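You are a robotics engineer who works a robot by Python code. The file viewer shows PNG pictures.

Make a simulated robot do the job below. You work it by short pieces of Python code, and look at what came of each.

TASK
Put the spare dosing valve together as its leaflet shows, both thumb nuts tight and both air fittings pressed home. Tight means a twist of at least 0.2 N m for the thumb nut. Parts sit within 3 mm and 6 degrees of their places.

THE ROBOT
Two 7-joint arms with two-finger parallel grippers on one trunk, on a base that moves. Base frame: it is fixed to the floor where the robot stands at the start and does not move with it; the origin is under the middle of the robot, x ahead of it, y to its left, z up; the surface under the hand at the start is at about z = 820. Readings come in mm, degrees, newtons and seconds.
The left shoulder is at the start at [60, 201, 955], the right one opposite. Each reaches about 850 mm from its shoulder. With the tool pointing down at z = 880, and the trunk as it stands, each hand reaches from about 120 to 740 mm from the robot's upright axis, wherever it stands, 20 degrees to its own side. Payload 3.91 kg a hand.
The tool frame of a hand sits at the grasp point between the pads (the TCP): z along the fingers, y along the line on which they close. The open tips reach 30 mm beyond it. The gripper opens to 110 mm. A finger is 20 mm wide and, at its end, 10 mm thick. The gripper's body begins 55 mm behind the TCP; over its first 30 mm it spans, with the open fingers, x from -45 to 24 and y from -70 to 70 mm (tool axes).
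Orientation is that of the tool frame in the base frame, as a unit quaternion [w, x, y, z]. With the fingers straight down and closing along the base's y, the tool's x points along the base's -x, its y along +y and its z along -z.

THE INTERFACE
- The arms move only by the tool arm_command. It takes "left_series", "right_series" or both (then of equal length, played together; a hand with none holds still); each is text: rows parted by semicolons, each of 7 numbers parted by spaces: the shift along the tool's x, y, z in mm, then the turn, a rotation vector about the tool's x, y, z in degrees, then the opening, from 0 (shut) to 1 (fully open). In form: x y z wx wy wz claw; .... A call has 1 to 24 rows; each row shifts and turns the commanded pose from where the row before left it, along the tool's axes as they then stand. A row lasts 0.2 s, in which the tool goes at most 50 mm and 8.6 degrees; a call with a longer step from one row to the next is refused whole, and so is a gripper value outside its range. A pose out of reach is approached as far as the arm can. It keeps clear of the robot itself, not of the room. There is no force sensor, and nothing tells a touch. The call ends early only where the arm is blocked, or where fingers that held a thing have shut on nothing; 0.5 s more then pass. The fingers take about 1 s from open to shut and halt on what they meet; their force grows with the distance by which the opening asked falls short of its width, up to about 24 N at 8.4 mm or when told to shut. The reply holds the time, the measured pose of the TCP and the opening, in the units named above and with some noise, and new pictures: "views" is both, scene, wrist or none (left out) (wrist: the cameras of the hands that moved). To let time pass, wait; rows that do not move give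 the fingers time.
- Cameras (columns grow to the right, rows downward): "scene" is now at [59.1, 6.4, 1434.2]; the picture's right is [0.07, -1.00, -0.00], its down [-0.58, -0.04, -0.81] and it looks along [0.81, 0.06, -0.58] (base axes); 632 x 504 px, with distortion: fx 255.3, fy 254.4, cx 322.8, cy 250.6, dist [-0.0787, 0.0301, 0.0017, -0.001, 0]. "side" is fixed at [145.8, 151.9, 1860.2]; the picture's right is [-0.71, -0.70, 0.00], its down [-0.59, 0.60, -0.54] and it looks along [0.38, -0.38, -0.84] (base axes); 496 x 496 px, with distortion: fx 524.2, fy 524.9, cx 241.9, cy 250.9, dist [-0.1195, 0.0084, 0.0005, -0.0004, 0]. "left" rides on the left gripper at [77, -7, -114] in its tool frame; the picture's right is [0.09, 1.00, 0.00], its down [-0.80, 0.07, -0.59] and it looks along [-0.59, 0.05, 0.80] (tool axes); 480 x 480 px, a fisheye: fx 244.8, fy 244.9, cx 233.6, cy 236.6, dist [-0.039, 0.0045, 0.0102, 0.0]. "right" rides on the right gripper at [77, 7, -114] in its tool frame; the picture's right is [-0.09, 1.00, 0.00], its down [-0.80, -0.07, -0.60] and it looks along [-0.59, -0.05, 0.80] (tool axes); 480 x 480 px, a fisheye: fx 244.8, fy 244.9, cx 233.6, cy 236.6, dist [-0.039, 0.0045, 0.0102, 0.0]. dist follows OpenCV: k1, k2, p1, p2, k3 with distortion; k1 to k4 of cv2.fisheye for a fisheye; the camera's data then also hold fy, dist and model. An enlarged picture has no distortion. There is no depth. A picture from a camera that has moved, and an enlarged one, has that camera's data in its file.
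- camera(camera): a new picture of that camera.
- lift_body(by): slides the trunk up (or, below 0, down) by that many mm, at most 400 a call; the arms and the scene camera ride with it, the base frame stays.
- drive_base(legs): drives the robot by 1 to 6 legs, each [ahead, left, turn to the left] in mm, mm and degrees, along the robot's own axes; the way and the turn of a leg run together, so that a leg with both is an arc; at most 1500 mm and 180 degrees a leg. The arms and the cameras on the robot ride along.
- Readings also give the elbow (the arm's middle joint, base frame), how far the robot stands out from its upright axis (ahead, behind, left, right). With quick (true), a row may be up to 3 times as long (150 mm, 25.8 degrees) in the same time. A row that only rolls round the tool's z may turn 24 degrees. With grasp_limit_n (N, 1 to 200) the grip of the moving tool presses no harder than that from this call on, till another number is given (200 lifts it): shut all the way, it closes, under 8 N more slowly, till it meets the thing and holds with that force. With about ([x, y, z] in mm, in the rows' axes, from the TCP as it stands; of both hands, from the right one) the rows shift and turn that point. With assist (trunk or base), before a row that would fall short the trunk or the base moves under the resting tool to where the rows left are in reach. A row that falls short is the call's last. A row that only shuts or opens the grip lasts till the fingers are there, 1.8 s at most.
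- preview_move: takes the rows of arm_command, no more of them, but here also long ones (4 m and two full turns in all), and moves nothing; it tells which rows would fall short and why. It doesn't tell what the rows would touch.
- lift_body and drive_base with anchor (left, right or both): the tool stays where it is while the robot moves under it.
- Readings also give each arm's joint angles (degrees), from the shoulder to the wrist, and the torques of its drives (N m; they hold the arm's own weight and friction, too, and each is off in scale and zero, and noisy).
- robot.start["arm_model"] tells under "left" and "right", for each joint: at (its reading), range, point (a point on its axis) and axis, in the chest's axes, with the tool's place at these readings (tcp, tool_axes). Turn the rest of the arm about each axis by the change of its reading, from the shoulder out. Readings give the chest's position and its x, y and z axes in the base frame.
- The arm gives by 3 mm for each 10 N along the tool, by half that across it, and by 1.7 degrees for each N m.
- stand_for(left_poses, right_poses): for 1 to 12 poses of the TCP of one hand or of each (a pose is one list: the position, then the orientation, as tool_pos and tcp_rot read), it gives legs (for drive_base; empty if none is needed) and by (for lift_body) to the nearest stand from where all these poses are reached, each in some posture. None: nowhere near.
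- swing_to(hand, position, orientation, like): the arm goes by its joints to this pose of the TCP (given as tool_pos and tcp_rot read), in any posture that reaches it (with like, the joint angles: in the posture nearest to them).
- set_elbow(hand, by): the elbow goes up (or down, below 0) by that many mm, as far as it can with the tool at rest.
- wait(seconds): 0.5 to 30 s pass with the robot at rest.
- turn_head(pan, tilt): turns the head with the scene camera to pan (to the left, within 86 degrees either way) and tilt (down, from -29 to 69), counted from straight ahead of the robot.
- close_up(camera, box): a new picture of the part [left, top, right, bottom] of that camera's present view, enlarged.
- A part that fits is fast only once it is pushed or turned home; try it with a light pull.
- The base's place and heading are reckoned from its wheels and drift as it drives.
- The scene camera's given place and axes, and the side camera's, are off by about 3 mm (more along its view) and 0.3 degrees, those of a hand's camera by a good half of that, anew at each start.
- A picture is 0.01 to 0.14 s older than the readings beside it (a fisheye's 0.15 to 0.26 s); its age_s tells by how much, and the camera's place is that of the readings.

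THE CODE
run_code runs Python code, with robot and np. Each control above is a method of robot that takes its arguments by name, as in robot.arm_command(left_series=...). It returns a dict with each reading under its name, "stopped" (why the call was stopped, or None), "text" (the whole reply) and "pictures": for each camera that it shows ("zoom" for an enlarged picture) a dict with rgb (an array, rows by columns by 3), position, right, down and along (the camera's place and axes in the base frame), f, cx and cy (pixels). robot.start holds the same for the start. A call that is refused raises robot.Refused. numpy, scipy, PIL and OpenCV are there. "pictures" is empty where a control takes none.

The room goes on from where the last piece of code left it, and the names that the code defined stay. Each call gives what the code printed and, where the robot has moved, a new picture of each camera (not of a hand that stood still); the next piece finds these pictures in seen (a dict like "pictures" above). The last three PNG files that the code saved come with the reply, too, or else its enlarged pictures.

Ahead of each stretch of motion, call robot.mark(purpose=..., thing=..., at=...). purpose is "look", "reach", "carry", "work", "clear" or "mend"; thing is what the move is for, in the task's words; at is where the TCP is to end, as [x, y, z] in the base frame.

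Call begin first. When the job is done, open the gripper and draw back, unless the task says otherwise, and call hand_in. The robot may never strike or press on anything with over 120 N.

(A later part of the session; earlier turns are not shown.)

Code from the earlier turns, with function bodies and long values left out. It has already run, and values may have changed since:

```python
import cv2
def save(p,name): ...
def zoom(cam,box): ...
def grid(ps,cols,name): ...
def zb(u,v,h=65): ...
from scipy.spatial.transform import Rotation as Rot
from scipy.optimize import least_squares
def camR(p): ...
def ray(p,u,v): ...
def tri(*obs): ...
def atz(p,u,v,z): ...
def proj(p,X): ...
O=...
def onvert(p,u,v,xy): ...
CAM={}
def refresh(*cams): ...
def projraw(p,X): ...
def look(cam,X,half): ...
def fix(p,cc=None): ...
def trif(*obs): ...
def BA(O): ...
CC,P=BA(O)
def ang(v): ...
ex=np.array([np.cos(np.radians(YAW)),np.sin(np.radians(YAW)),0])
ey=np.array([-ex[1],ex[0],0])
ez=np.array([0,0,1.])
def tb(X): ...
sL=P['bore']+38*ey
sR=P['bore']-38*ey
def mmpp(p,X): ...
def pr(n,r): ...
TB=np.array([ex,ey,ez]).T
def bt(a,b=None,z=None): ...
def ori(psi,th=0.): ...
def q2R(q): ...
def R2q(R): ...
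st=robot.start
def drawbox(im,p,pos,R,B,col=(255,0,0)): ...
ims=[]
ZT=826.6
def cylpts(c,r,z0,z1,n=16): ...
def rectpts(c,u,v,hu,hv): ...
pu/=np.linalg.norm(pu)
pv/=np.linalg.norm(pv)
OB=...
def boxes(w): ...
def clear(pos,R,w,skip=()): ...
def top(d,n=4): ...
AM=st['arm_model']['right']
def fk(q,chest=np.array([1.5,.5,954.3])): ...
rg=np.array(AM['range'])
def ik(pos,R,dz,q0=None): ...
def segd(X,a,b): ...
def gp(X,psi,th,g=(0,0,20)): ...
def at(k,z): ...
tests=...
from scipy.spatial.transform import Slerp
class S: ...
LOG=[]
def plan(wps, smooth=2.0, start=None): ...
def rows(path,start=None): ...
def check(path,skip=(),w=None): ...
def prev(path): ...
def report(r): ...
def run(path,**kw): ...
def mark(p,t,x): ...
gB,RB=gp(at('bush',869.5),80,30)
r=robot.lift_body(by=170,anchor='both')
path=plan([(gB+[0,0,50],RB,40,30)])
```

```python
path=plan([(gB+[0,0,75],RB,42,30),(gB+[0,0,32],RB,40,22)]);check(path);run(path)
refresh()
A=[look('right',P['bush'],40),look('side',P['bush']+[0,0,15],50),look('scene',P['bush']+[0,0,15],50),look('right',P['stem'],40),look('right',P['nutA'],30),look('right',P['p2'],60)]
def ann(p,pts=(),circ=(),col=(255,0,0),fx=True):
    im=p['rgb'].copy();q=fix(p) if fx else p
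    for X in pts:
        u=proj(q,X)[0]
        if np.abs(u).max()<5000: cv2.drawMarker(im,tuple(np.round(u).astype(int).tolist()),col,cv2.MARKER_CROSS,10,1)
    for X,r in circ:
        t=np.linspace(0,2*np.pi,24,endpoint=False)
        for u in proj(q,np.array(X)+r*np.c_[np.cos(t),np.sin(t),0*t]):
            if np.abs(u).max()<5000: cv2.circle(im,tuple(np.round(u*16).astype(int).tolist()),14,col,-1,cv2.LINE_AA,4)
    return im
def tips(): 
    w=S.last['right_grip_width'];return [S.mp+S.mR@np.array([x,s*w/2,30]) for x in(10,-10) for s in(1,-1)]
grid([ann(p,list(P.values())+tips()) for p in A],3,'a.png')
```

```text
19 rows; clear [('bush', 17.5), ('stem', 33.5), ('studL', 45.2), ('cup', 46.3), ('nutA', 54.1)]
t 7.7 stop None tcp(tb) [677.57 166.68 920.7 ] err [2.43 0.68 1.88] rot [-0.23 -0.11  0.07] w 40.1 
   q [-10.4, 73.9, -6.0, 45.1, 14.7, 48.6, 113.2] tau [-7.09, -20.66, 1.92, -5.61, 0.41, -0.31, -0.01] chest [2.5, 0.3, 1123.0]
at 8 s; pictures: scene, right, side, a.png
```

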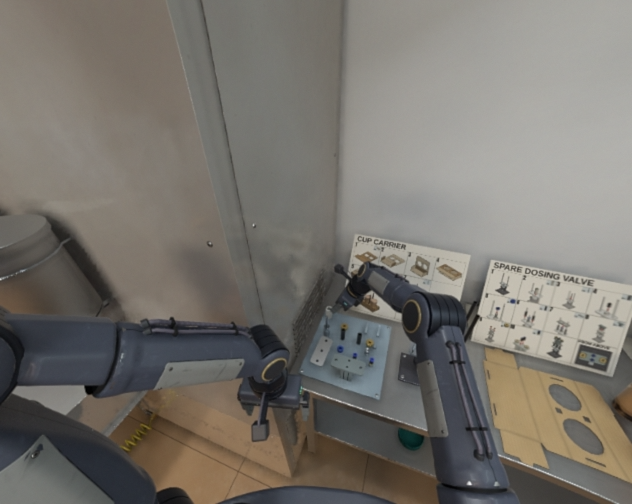

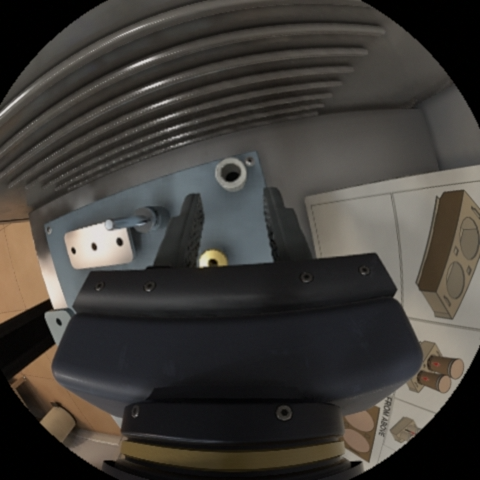

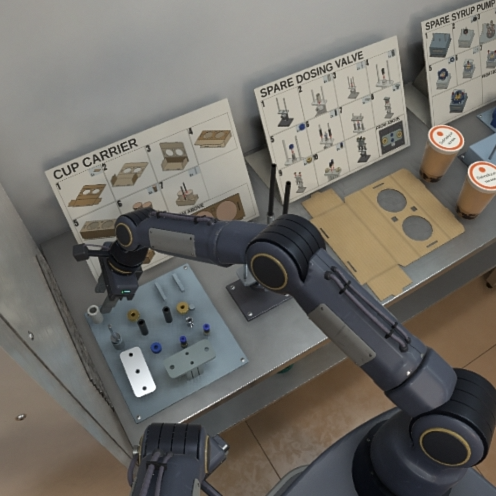

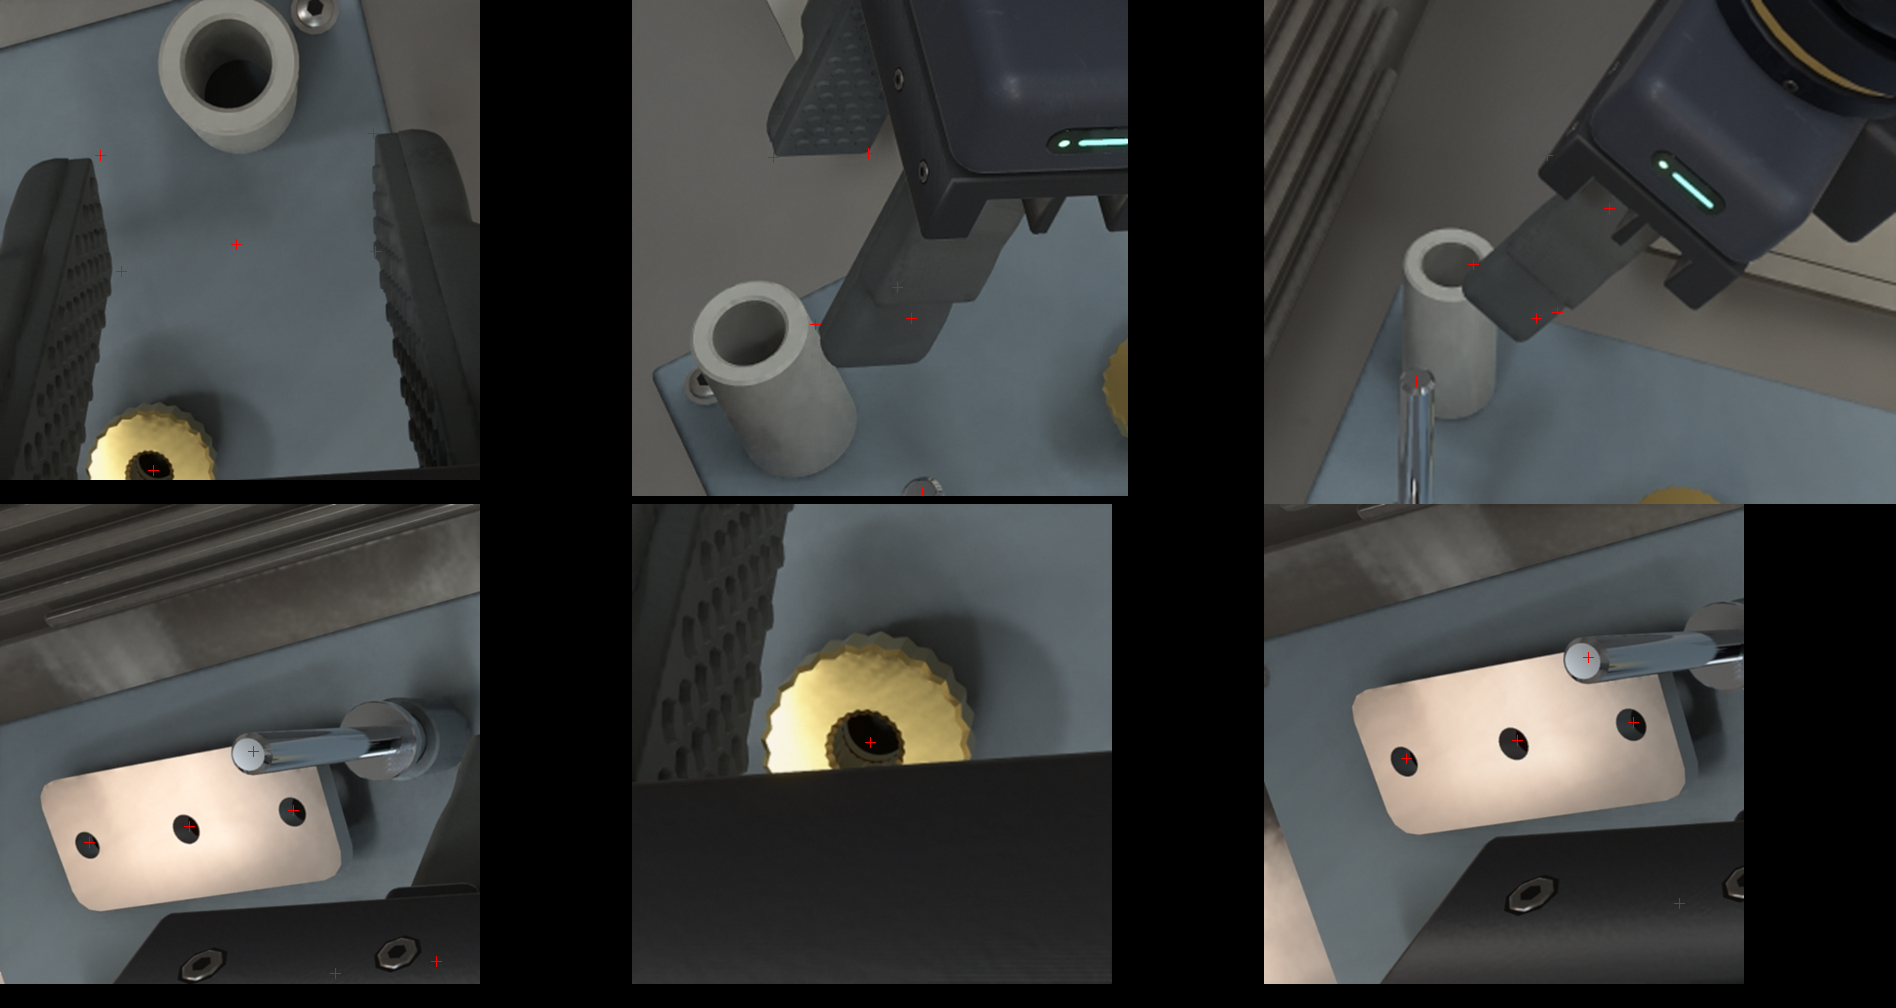

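```python
X,e=trif((A[0],228.5,63),(A[1],750-632,332),(A[2],1450-1264,264));pr('bush',(X,e))
P['bush']=X;OB['bush']=cylpts(X,12,ZT,X[2])
refresh()
for c in CAM:print(c,CAM[c]['position'])
A2=[look('right',P['bush'],30),look('side',P['spA'],130),look('scene',P['spA'],130),look('left',at('bore',1000),110),look('left',at(sL,1060),25),look('left',at(sR,1060),25)]
grid([ann(p,list(P.values())+[at(sL,1064.5),at(sR,1064.5)]) for p in A2],3,'a.png')
gB,RB=gp(at('bush',869.5),80,30);print(top(clear(gB,RB,40)))
```

```text
bush [712.96  26.9  872.06] table [683.16 205.75 872.06] [0.06 0.25 0.24]
scene [  61.     6.9 1603.1]
side [ 145.8  151.9 1860.2]
right [ 707.2   -1.9 1059.1]
left [ 210.3  110.8 1146.4]
Traceback (most recent call last):
  File "code14", line 5, in <module>
    A2=[look('right',P['bush'],30),look('side',P['spA'],130),look('scene',P['spA'],130),look('left',at('bore',1000),110),look('left',at(sL,1060),25),look('left',at(sR,1060),25)]
                                                                                                                                                     ~~~~^^^^^^^^^^^^^^^^^^^^^^^
  File "code6", line 19, in look
    z=zoom(cam,b);z['cam']=cam;return z
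  File "code2", line 2, in zoom
    return robot.close_up(camera=cam,box=[float(b) for b in box])['pictures']['zoom']
           ~~~~~~~~~~~~~~^^^^^^^^^^^^^^^^^^^^^^^^^^^^^^^^^^^^^^^^
Refused: -16.658542852799002 is not a number from 0 to 480
at 8 s; pictures: 097_zoom.png, 098_zoom.png, 099_zoom.png
```

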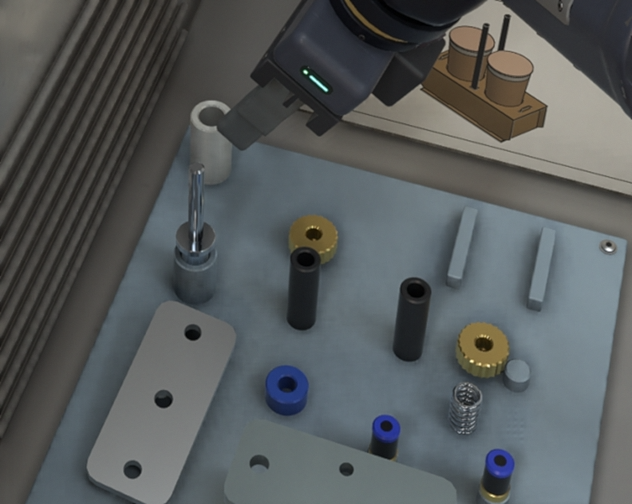

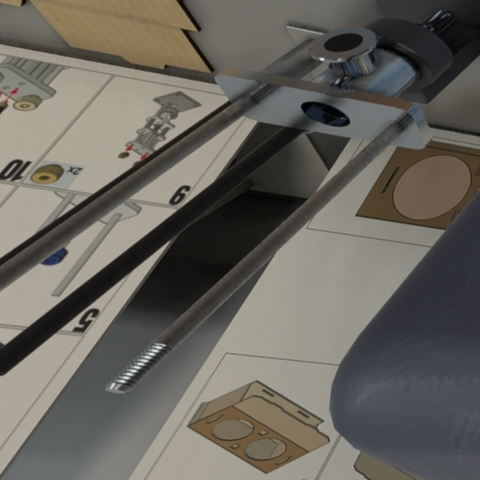

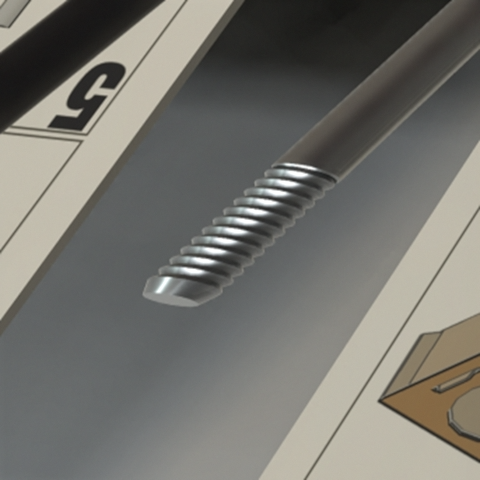

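```python
def sync(): S.pos,S.R=S.mp.copy(),S.mR.copy()
sync()
gB,RB=gp(at('bush',869.),80,30)
mark('reach','bush of the dosing valve',gB)
path=plan([(gB+[0,0,12]-4*ey,RB,40,16),(gB,RB,40,8)]);assert check(path)>4;run(path)
refresh()
A=[look('right',P['bush'],30),look('side',P['bush'],40),look('scene',P['bush'],40)]
grid([ann(p,[P['bush']]+tips()) for p in A],3,'a.png')
```

```text
6 rows; clear [('bush', 7.5), ('stem', 18.5), ('wall', 24.6), ('tray', 28.7), ('cup', 37.4)]
t 9.2 stop None tcp(tb) [679.86 195.17 886.4 ] err [-1.57 -0.73  0.08] rot [ 0.47 -0.37 -0.11] w 40.1 
   q [-11.0, 81.5, -5.9, 37.0, 15.0, 48.4, 114.4] tau [-7.22, -21.11, 1.89, -6.53, 0.37, -0.28, 0.01] chest [2.6, 0.4, 1123.0]
at 9 s; pictures: scene, right, side, a.png
```

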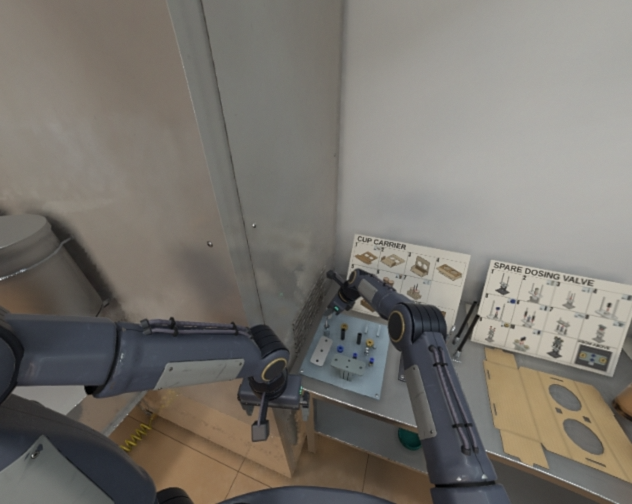

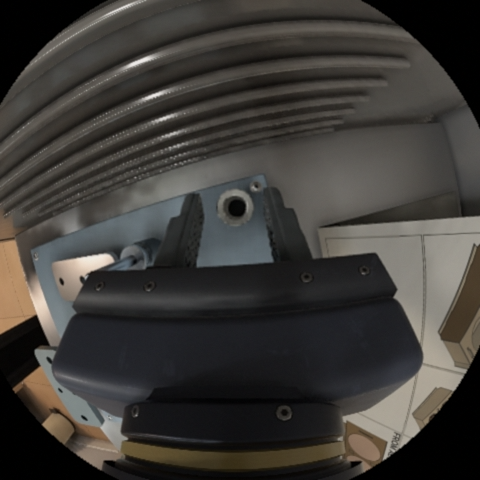

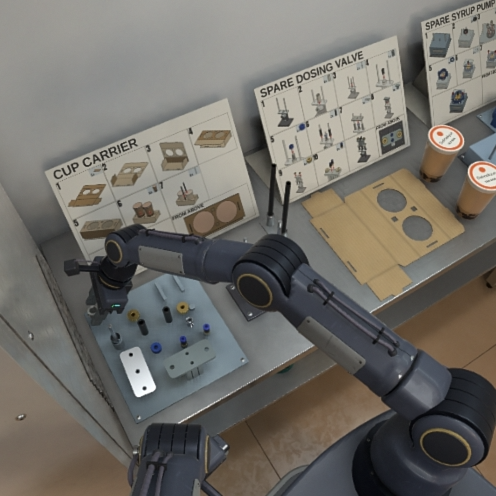

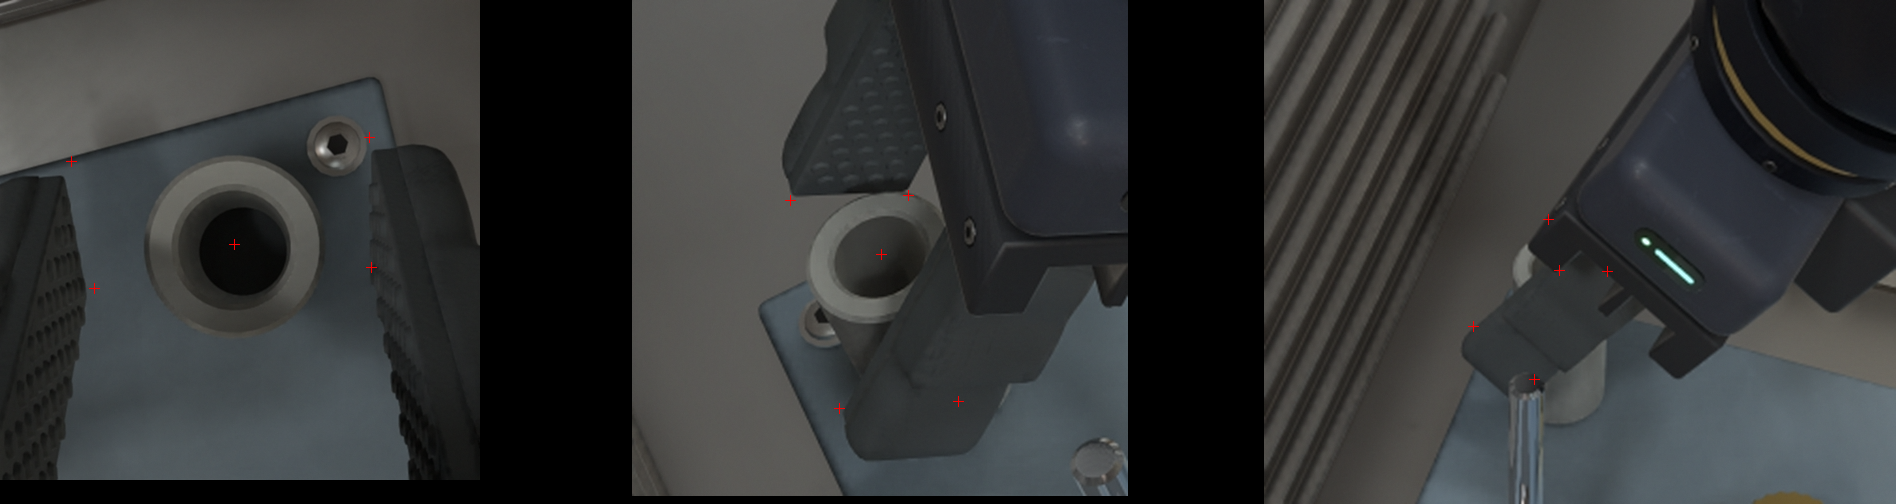

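```python
PAIRS=[(st['pictures']['right'],st),(O['nutB'][0][0],None)][:1]
def ortho(R): u,s,v=np.linalg.svd(R);return u@v
def addpair(p,r): PAIRS.append(({k:v for k,v in p.items() if k!='rgb'},{k:r[k] for k in('right_tool_pos','right_tcp_rot')}))
addpair(CAM['right'],S.last)
for p,r in PAIRS:
    R=q2R(r['right_tcp_rot']);print(R.T@(p['position']-r['right_tool_pos']),Rot.from_matrix(R.T@ortho(camR(p))).as_euler('ZXY',degrees=True))
p=st['pictures']['left'];R=q2R(st['left_tcp_rot']);print('left',R.T@(p['position']-st['left_tool_pos']),Rot.from_matrix(R.T@ortho(camR(p))).as_euler('ZXY',degrees=True))
for i in range(3):
    p=robot.camera(camera='right')['pictures']['right'];print(p['position'],list(p['along']),list(p['right']))
print(list(seen['right']['position']),list(seen['right']['along']))
q=S.last['right_joint angles'];pp,RR,_=fk(q,np.zeros(3));Rc=np.array(S.last['chest axes']).T;pp=Rc@pp+S.last['chest position'];RR=Rc@RR
print('fk',tb(pp),RR.T@(p['position']-pp),Rot.from_matrix(RR.T@ortho(camR(p))).as_euler('ZXY',degrees=True))
```

```text
[  76.94    7.85 -114.89] [ 95.17 -36.64   0.  ]
[  76.71    6.4  -114.94] [ 94.93 -36.42  -0.14]
left [  77.13   -6.2  -115.05] [ 84.95 -36.58  -0.03]
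[ 715.5   22.1 1024.4] [np.float64(-0.0862), np.float64(-0.0711), np.float64(-0.9938)] [np.float64(0.8741), np.float64(-0.484), np.float64(-0.0411)]
[ 715.5   22.1 1024.4] [np.float64(-0.0862), np.float64(-0.0711), np.float64(-0.9938)] [np.float64(0.8741), np.float64(-0.484), np.float64(-0.0411)]
[ 715.5   22.1 1024.4] [np.float64(-0.0862), np.float64(-0.0711), np.float64(-0.9938)] [np.float64(0.8741), np.float64(-0.484), np.float64(-0.0411)]
[np.float64(715.5), np.float64(22.1), np.float64(1024.4)] [np.float64(-0.0862), np.float64(-0.0711), np.float64(-0.9938)]
fk [679.8  195.58 887.35] [  75.9     6.87 -114.28] [ 94.95 -36.45  -0.28]
at 9 s; pictures: none, as the robot has not moved
```

```python
MT=np.array([77,6.8,-114.5]);MR=Rot.from_euler('ZXY',[95,-36.5,0],degrees=True).as_matrix()
def toolof(p):
    R=ortho(camR(p))@MR.T;return p['position']-R@MT,R
def now(syn=True):
    refresh('right');S.mp,S.mR=toolof(CAM['right'])
    print('   now',tb(S.mp),'err',tb(S.mp-S.pos),'rot',tb(np.degrees(Rot.from_matrix(S.mR@S.R.T).as_rotvec())))
    if syn: sync()
def grip(w,**kw): return run([(S.pos,S.R,w)],**kw)
now()
g=S.R.T@(P['bush']-S.pos);print('bush top in tool',g)
run([(S.pos+S.R[:,1]*0.7,S.R,30),(S.pos+S.R[:,1]*0.7,S.R,0)])
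now();refresh()
A=[look('right',P['bush'],20),look('side',P['bush'],40),look('scene',P['bush'],40)]
grid([ann(p,[P['bush']]+tips(),[(P['bush'],12),(at('bush',826.3),7.5)]) for p in A],3,'a.png')
```

```text
now [679.18 195.02 886.63] err [-2.24 -0.88  0.3 ] rot [ 0.57 -0.29 -0.07]
bush top in tool [ 2.27  1.99 18.28]
t 10.2 stop None tcp(tb) [680.37 195.2  887.1 ] err [0.49 0.3  0.47] rot [-0.29  0.04  0.09] w 23.1 
   q [-10.9, 81.7, -6.0, 36.6, 15.0, 48.9, 114.5] tau [-7.51, -21.08, 1.65, -6.08, 0.39, -0.36, 0.02] chest [2.6, 0.4, 1123.0]
   now [680.45 194.53 885.86] err [ 0.58 -0.37 -0.77] rot [-0.17  0.12 -0.11]
at 10 s; pictures: scene, right, side, a.png
```

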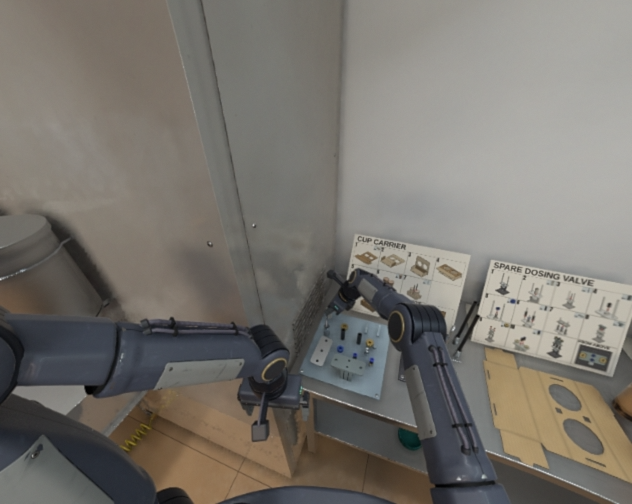

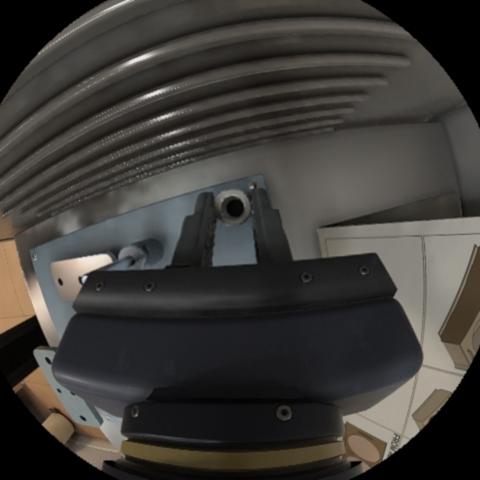

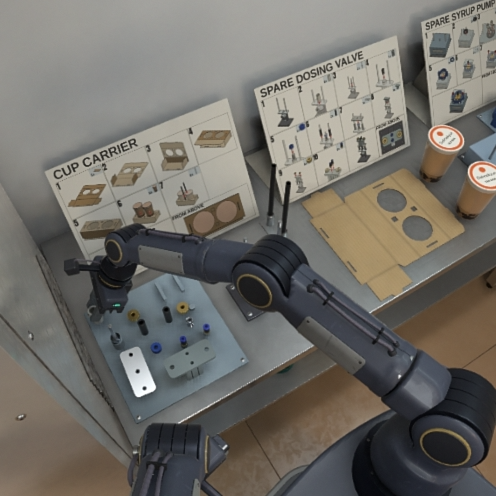

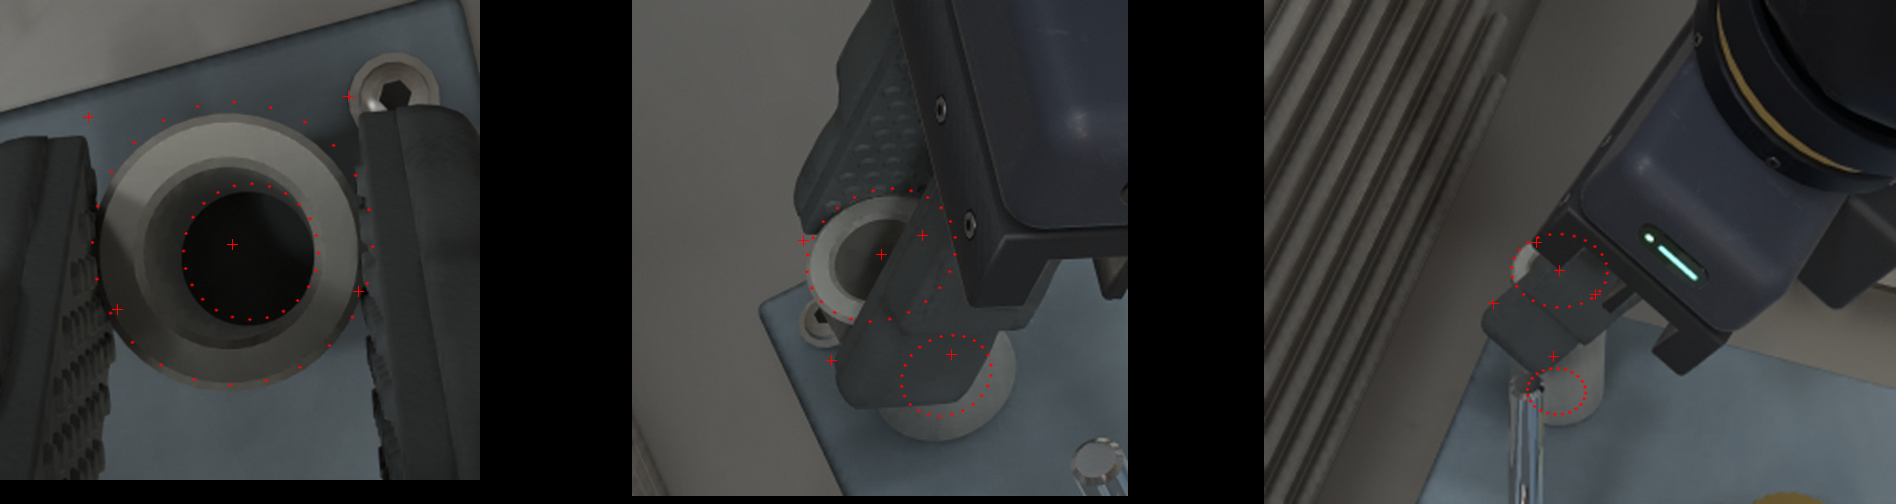

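```python
from scipy.spatial import cKDTree
def take(k,ref,up=ez):
    S.held=(OB.pop(k)-S.pos)@S.R;S.g=S.R.T@(np.array(ref)-S.pos);S.up=S.R.T@up;print('held ref in tool',S.g,'up',S.up*100)
def checkheld(path):
    m={};pp=(S.pos,S.R,S.w);T={k:cKDTree(X) for k,X in OB.items()}
    for c in path:
        for f in(.25,.5,.75,1):
            R=pp[1]@Rot.from_rotvec(f*Rot.from_matrix(pp[1].T@c[1]).as_rotvec()).as_matrix();H=S.held@R.T+pp[0]+f*(c[0]-pp[0])
            for k in T:m[k]=min(m.get(k,1e9),T[k].query(H)[0].min())
        pp=c
    print('   held clear',top(m,4));return min(m.values())
def upright(psi,th):
    R=ori(psi,th);u=R@S.up;return Rot.from_rotvec(np.cross(u,ez)*np.arccos(np.clip(u@ez,-1,1))/max(1e-9,np.linalg.norm(np.cross(u,ez)))).as_matrix()@R
def hp(X,psi,th):
    R=upright(psi,th);return np.array(X,float)-R@S.g,R
take('bush',at('bush',826.3));S.g[1]=0.5
wps=[(S.pos+[0,0,25]-5*ey,S.R,0,15),(*hp(bt(665,110,905),100,30),0,35),(*hp(bt(612,-60,955),160,30),0,35),(*hp(bt(600,-130,950),180,30),0,30),(*hp(at('bore',946),180,30),0,18),(*hp(at('bore',938),180,30),0,8)]
path=plan(wps);check(path,w=24);checkheld(path);prev(path)
```

```text
held ref in tool [-20.23   0.58  57.19] up [ 50.65   0.17 -86.22]
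20 rows; clear [('studR', 7.4), ('studL', 8.2), ('stem', 18.7), ('wall', 27.2), ('tray', 29.5)]
   held clear [('flange', 7.6), ('studL', 21.7), ('studR', 22.1), ('nutA', 34.6)]
every row is in reach
at 10 s; pictures: scene, side
```

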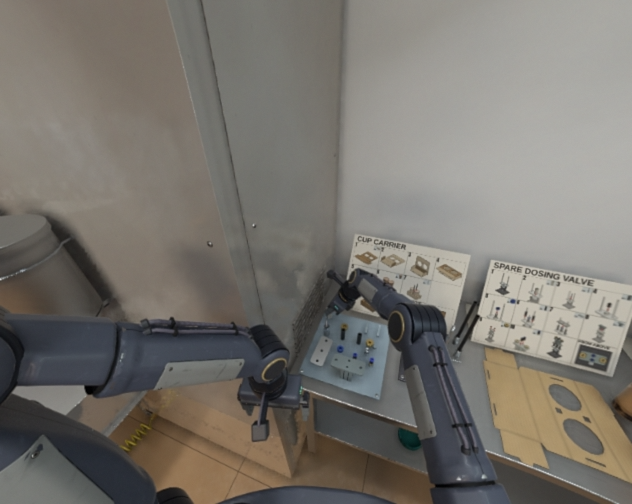

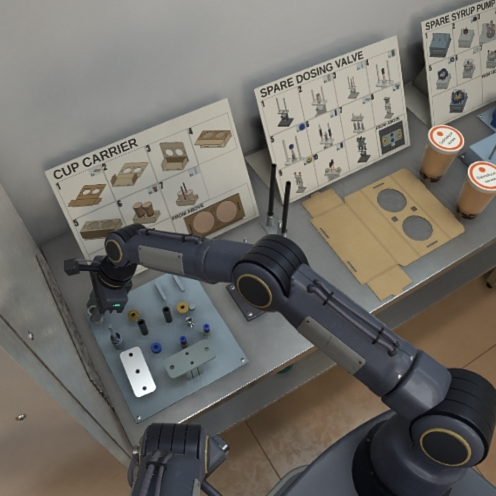

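```python
wps=wps[:3]+[(*hp(bt(600,-130,948),180,30),0,30),(*hp(bt(590,-135.2,943),180,30),0,12)]
path=plan(wps);check(path,w=24);checkheld(path)
mark('carry','bush of the dosing valve',hp(at('bore',903),180,30)[0])
run(path);now();refresh()
def ref(): return S.mp+S.mR@S.g
def upv(): return S.mR@S.up
A=[look('right',P['bore']+8*ex,35),look('side',at('bore',945),50),look('scene',at('bore',945),50),look('left',at('bore',950),60),look('right',P['bore'],70),look('right',P['bore'],16)]
grid([ann(p,[P['bore'],sL,sR],[(P['bore'],12.4),(ref(),12),(ref()+46*upv(),12)]) for p in A],3,'a.png')
```

```text
18 rows; clear [('studR', 16.9), ('studL', 17.8), ('stem', 18.6), ('wall', 27.2), ('tray', 29.5)]
   held clear [('flange', 12.6), ('studL', 25.0), ('studR', 30.4), ('nutA', 34.7)]
t 14.3 stop None tcp(tb) [ 601.98 -135.43 1002.9 ] err [0.45 0.37 0.34] rot [-0.05  0.09 -0.06] w 23.1 
   q [8.4, 59.4, 1.1, 46.0, -15.1, 102.6, 12.7] tau [-6.5, -19.2, 2.2, -5.46, 0.21, 0.6, 0.02] chest [2.3, -1.1, 1123.9]
   now [ 600.83 -135.77 1003.06] err [-0.69  0.03  0.5 ] rot [-0.09  0.09 -0.08]
at 14 s; pictures: scene, right, side, a.png
```

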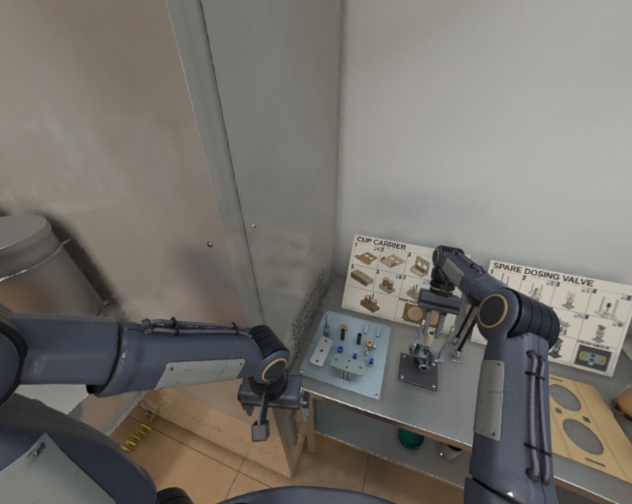

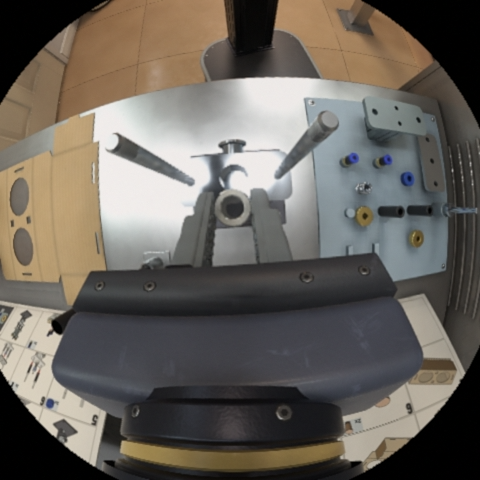

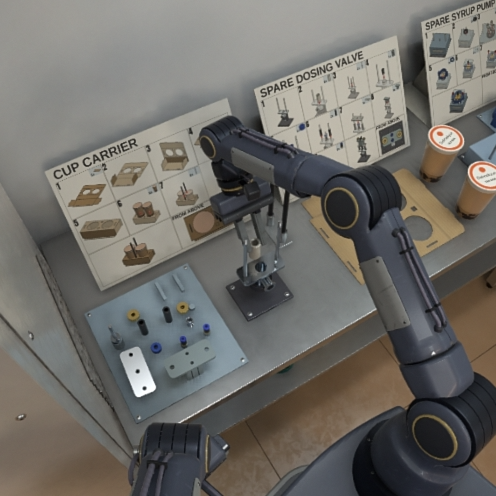

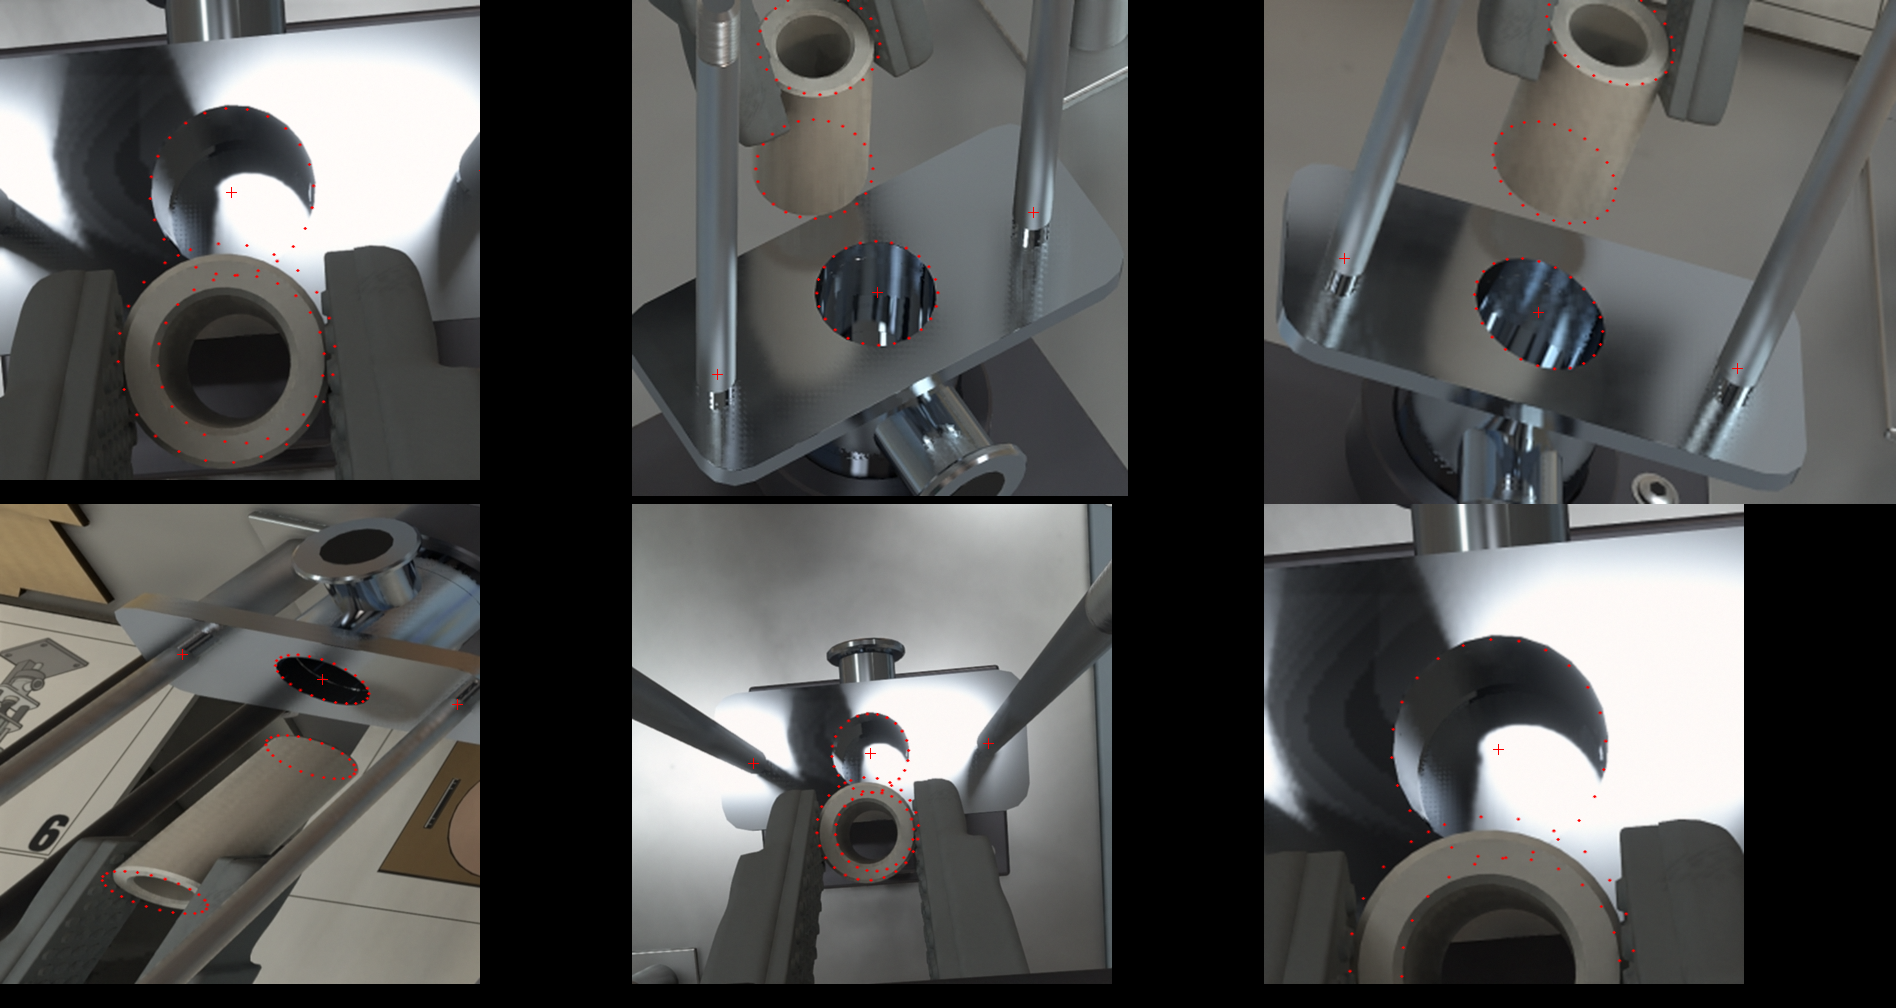

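```python
from scipy.ndimage import map_coordinates,gaussian_filter
def circ(p,X,r0,dxy=1.5,dr=0.6,arc=(0,360),sig=1.0,v=True):
    q=fix(p);im=p['rgb'].astype(float)
    gx=[gaussian_filter(im[...,c],sig,order=(0,1)) for c in range(3)];gy=[gaussian_filter(im[...,c],sig,order=(1,0)) for c in range(3)]
    t=np.radians(np.linspace(arc[0],arc[1],90,endpoint=False));D=np.outer(np.cos(t),ex)+np.outer(np.sin(t),ey);X=np.array(X,float)
    Tn=proj(q,X+r0*D+0.1*np.cross(ez,D))-proj(q,X+r0*D);Tn/=np.linalg.norm(Tn,axis=1)[:,None]
    def sc(Q):
        pts=X+Q[:,None,0:1]*ex+Q[:,None,1:2]*ey+(r0+Q[:,None,2:3])*D[None];uv=proj(q,pts.reshape(-1,3));s=0
        for c in range(3):
            a=map_coordinates(gx[c],[uv[:,1],uv[:,0]],order=1).reshape(len(Q),-1);b=map_coordinates(gy[c],[uv[:,1],uv[:,0]],order=1).reshape(len(Q),-1)
            s=s+(a*Tn[:,1]-b*Tn[:,0])**2
        return (s**0.25).mean(1)
    best=np.zeros(3)
    for h,hr,s in((dxy,dr,0.12),(0.15,min(dr,0.15),0.03)):
        g=np.arange(-h,h+1e-6,s);Q=best+np.array(np.meshgrid(g,g,np.arange(-hr,hr+1e-6,s))).reshape(3,-1).T;v_=sc(Q);best=Q[v_.argmax()]
    C=X+best[0]*ex+best[1]*ey
    if v:print('   circ',p['cam'],tb(C),'d',best[:2],'r %.2f'%(r0+best[2]),'score %.2f'%v_.max())
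    return C,r0+best[2]
h=look('right',ref(),18)
c1=circ(h,ref(),7.2);c2=circ(h,ref()+44.5*upv(),11.6);c3=circ(A[5],P['bore'],12.3,arc=(80,300));circ(A[1],P['bore'],12.3);circ(A[2],P['bore'],12.3)
im1=ann(h,circ=[c1,c2])
S.g=S.mR.T@(c1[0]-S.mp)
d=at(c3[0],934)-c1[0];print(tb(d))
path=plan([(S.pos+d+[0,0,4],S.R,0,12),(S.pos+d,S.R,0,6)],1.5);check(path,w=24);run(path);now();refresh()
A=[look('right',P['bore'],20),look('side',at('bore',935),22),look('scene',at('bore',935),22),look('left',at('bore',940),30)]
circ(A[1],P['bore'],12.3,arc=(60,210));circ(A[2],P['bore'],12.3,arc=(90,240));circ(A[1],ref(),11.4,dr=0,arc=(60,210));circ(A[2],ref(),11.4,dr=0,arc=(90,240));print(tb(ref()))
grid([im1]+[ann(p,[],[(P['bore'],12.3),(ref(),11.6)]) for p in A],3,'a.png')
```

```text
circ right [ 590.14 -135.51  943.51] d [ 0.93 -0.27] r 7.41 score 3.19
   circ right [ 590.15 -135.47  988.01] d [ 0.87 -0.3 ] r 11.90 score 4.09
   circ right [ 563.44 -134.89  930.74] d [-0.36  0.27] r 12.39 score 7.02
   circ side [ 563.77 -134.68  930.74] d [-0.03  0.48] r 12.36 score 5.19
   circ scene [ 563.83 -135.46  930.74] d [ 0.03 -0.3 ] r 12.39 score 5.25
[-26.7    0.62  -9.51]
5 rows; clear [('studL', 8.0), ('studR', 8.0), ('flange', 31.9), ('straws', 57.5), ('tray', 136.0)]
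t 15.6 stop None tcp(tb) [ 573.4  -132.85  993.4 ] err [-0.72  2.29 -0.15] rot [ 0.12  0.01 -0.12] w 23.1 
   q [8.4, 54.9, 1.2, 57.0, -14.7, 96.3, 14.6] tau [-5.96, -18.34, 2.1, -4.52, 0.04, 0.43, -0.04] chest [2.3, -1.2, 1123.9]
   now [ 573.88 -133.41  993.55] err [-0.24  1.74  0.  ] rot [-0.04  0.11 -0.02]
   circ side [ 565.45 -133.69  930.74] d [1.65 1.47] r 12.06 score 4.00
   circ scene [ 563.41 -135.37  930.74] d [-0.39 -0.21] r 11.79 score 4.91
   circ side [ 563.14 -132.5   934.02] d [0.06 0.69] r 11.40 score 3.55
   circ scene [ 563.17 -133.31  934.02] d [ 0.09 -0.12] r 11.40 score 4.46
[ 563.08 -133.19  934.02]
at 16 s; pictures: scene, right, side, a.png
```

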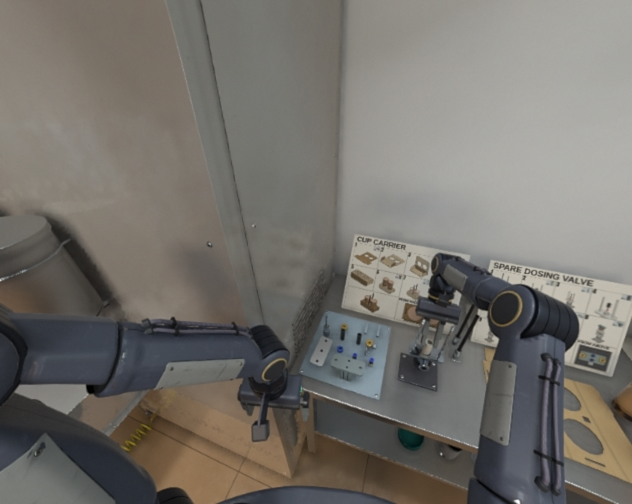

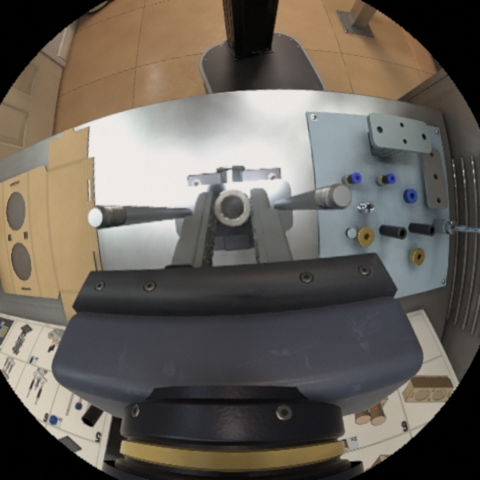

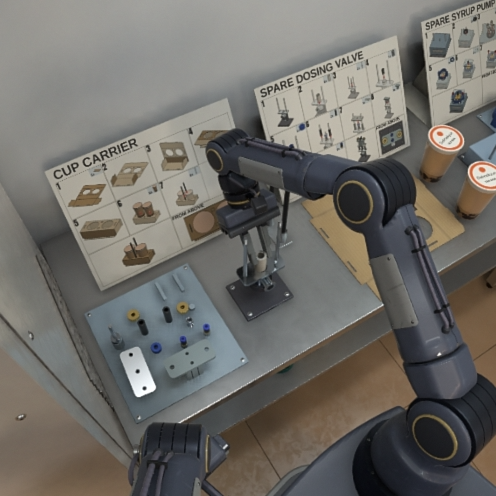

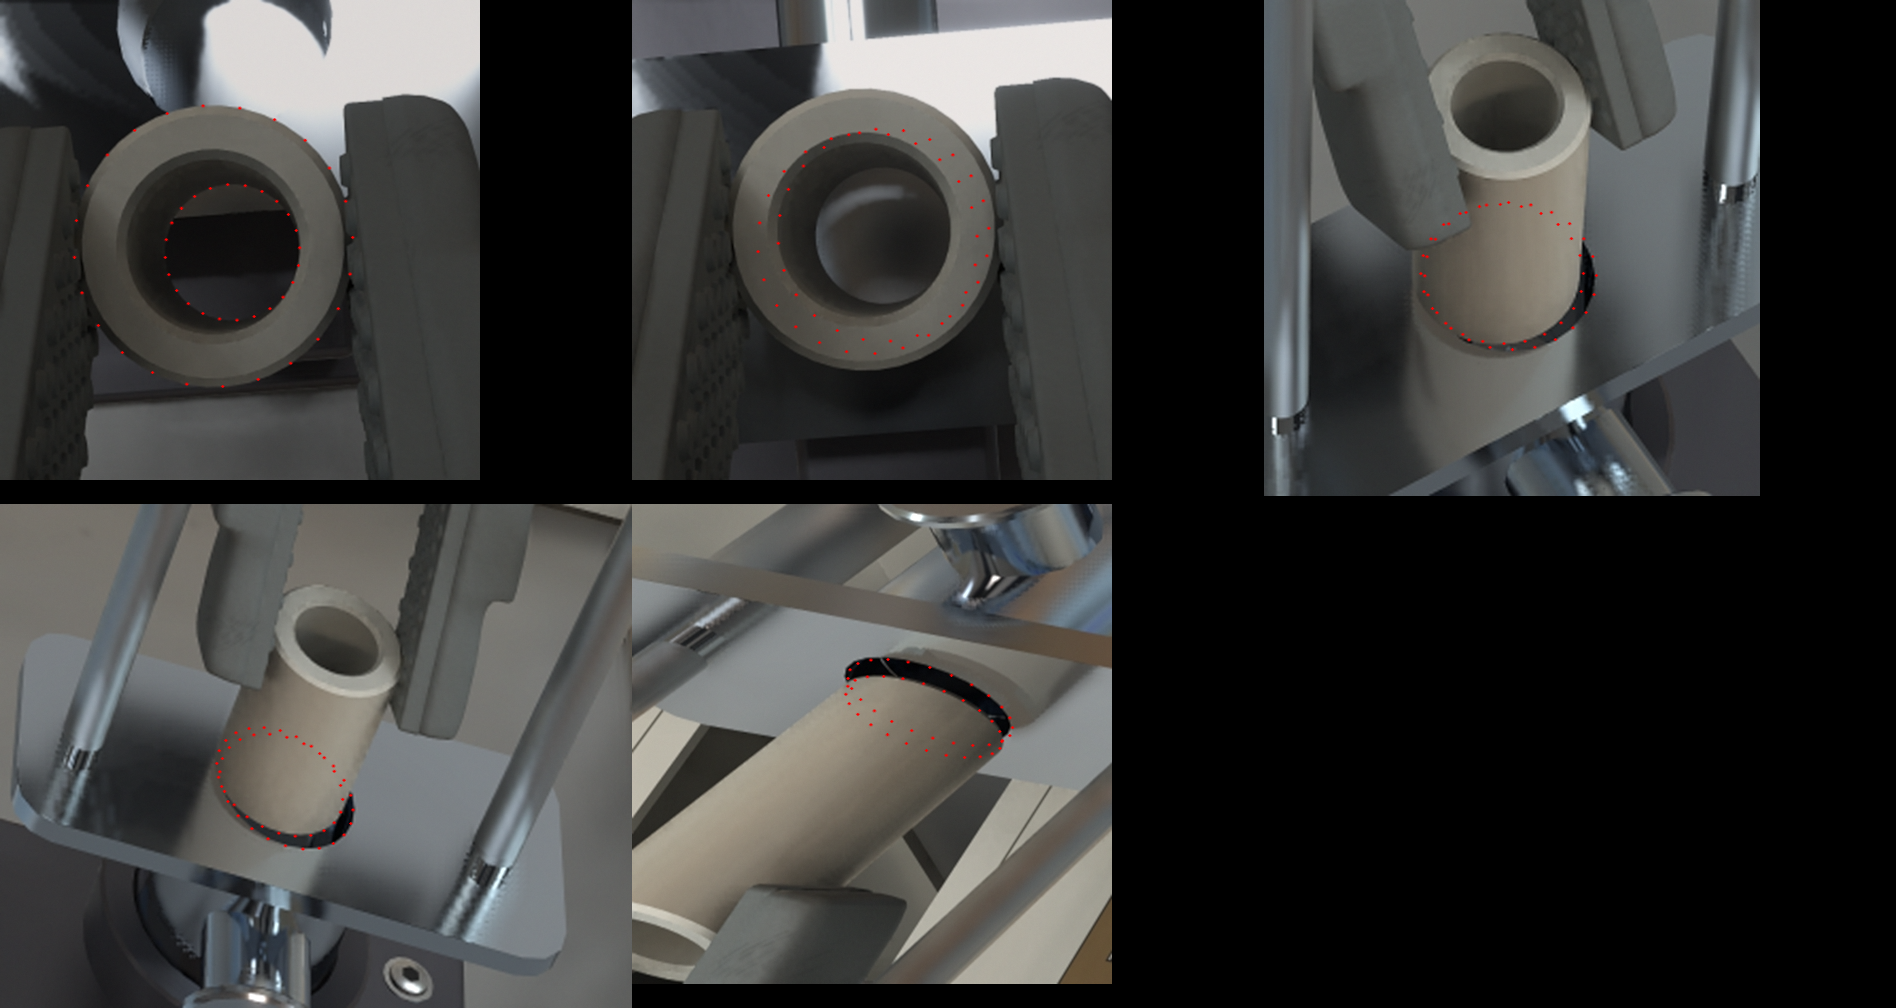

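```python
AX=bt(563.65,-135.05,930.74)
def step(d,n=2,w=None,R=None,**kw):
    R=S.R if R is None else R;w=S.w if w is None else w
    rv=Rot.from_matrix(S.R.T@R).as_rotvec()
    r=run([(S.pos+np.array(d)*(i+1)/n,S.R@Rot.from_rotvec(rv*(i+1)/n).as_matrix(),w) for i in range(n)],**kw);now();print('   ref',tb(ref()),'up',tb(upv())*57.3);return r
step(at(AX,932.3)-ref());refresh()
A=[look('side',at('bore',935),22),look('scene',at('bore',935),22),look('left',at('bore',940),30)]
circ(A[0],ref(),11.4,dr=0,arc=(60,210));circ(A[1],ref(),11.4,dr=0,arc=(90,240))
grid([ann(p,[],[(P['bore'],12.3)]) for p in A],3,'a.png')
```

```text
t 16.9 stop None tcp(tb) [ 575.85 -135.11  991.2 ] err [ 1.4   0.16 -0.62] rot [ 0.16 -0.1  -0.1 ] w 23.1 
   q [8.6, 55.2, 1.1, 56.9, -14.8, 96.2, 14.3] tau [-6.91, -18.77, 2.25, -4.8, 0.23, 0.44, 0.08] chest [2.2, -1.2, 1123.9]
   now [ 574.7  -134.75  991.64] err [ 0.25  0.52 -0.18] rot [ 0.15 -0.07 -0.05]
   ref [ 563.98 -134.37  932.1 ] up [ 0.12 -0.02 57.3 ]
   circ side [ 562.33 -133.47  932.1 ] d [-1.65  0.9 ] r 11.40 score 4.11
   circ scene [ 562.33 -134.4   932.1 ] d [-1.65 -0.03] r 11.40 score 5.07
at 17 s; pictures: scene, side, a.png
```

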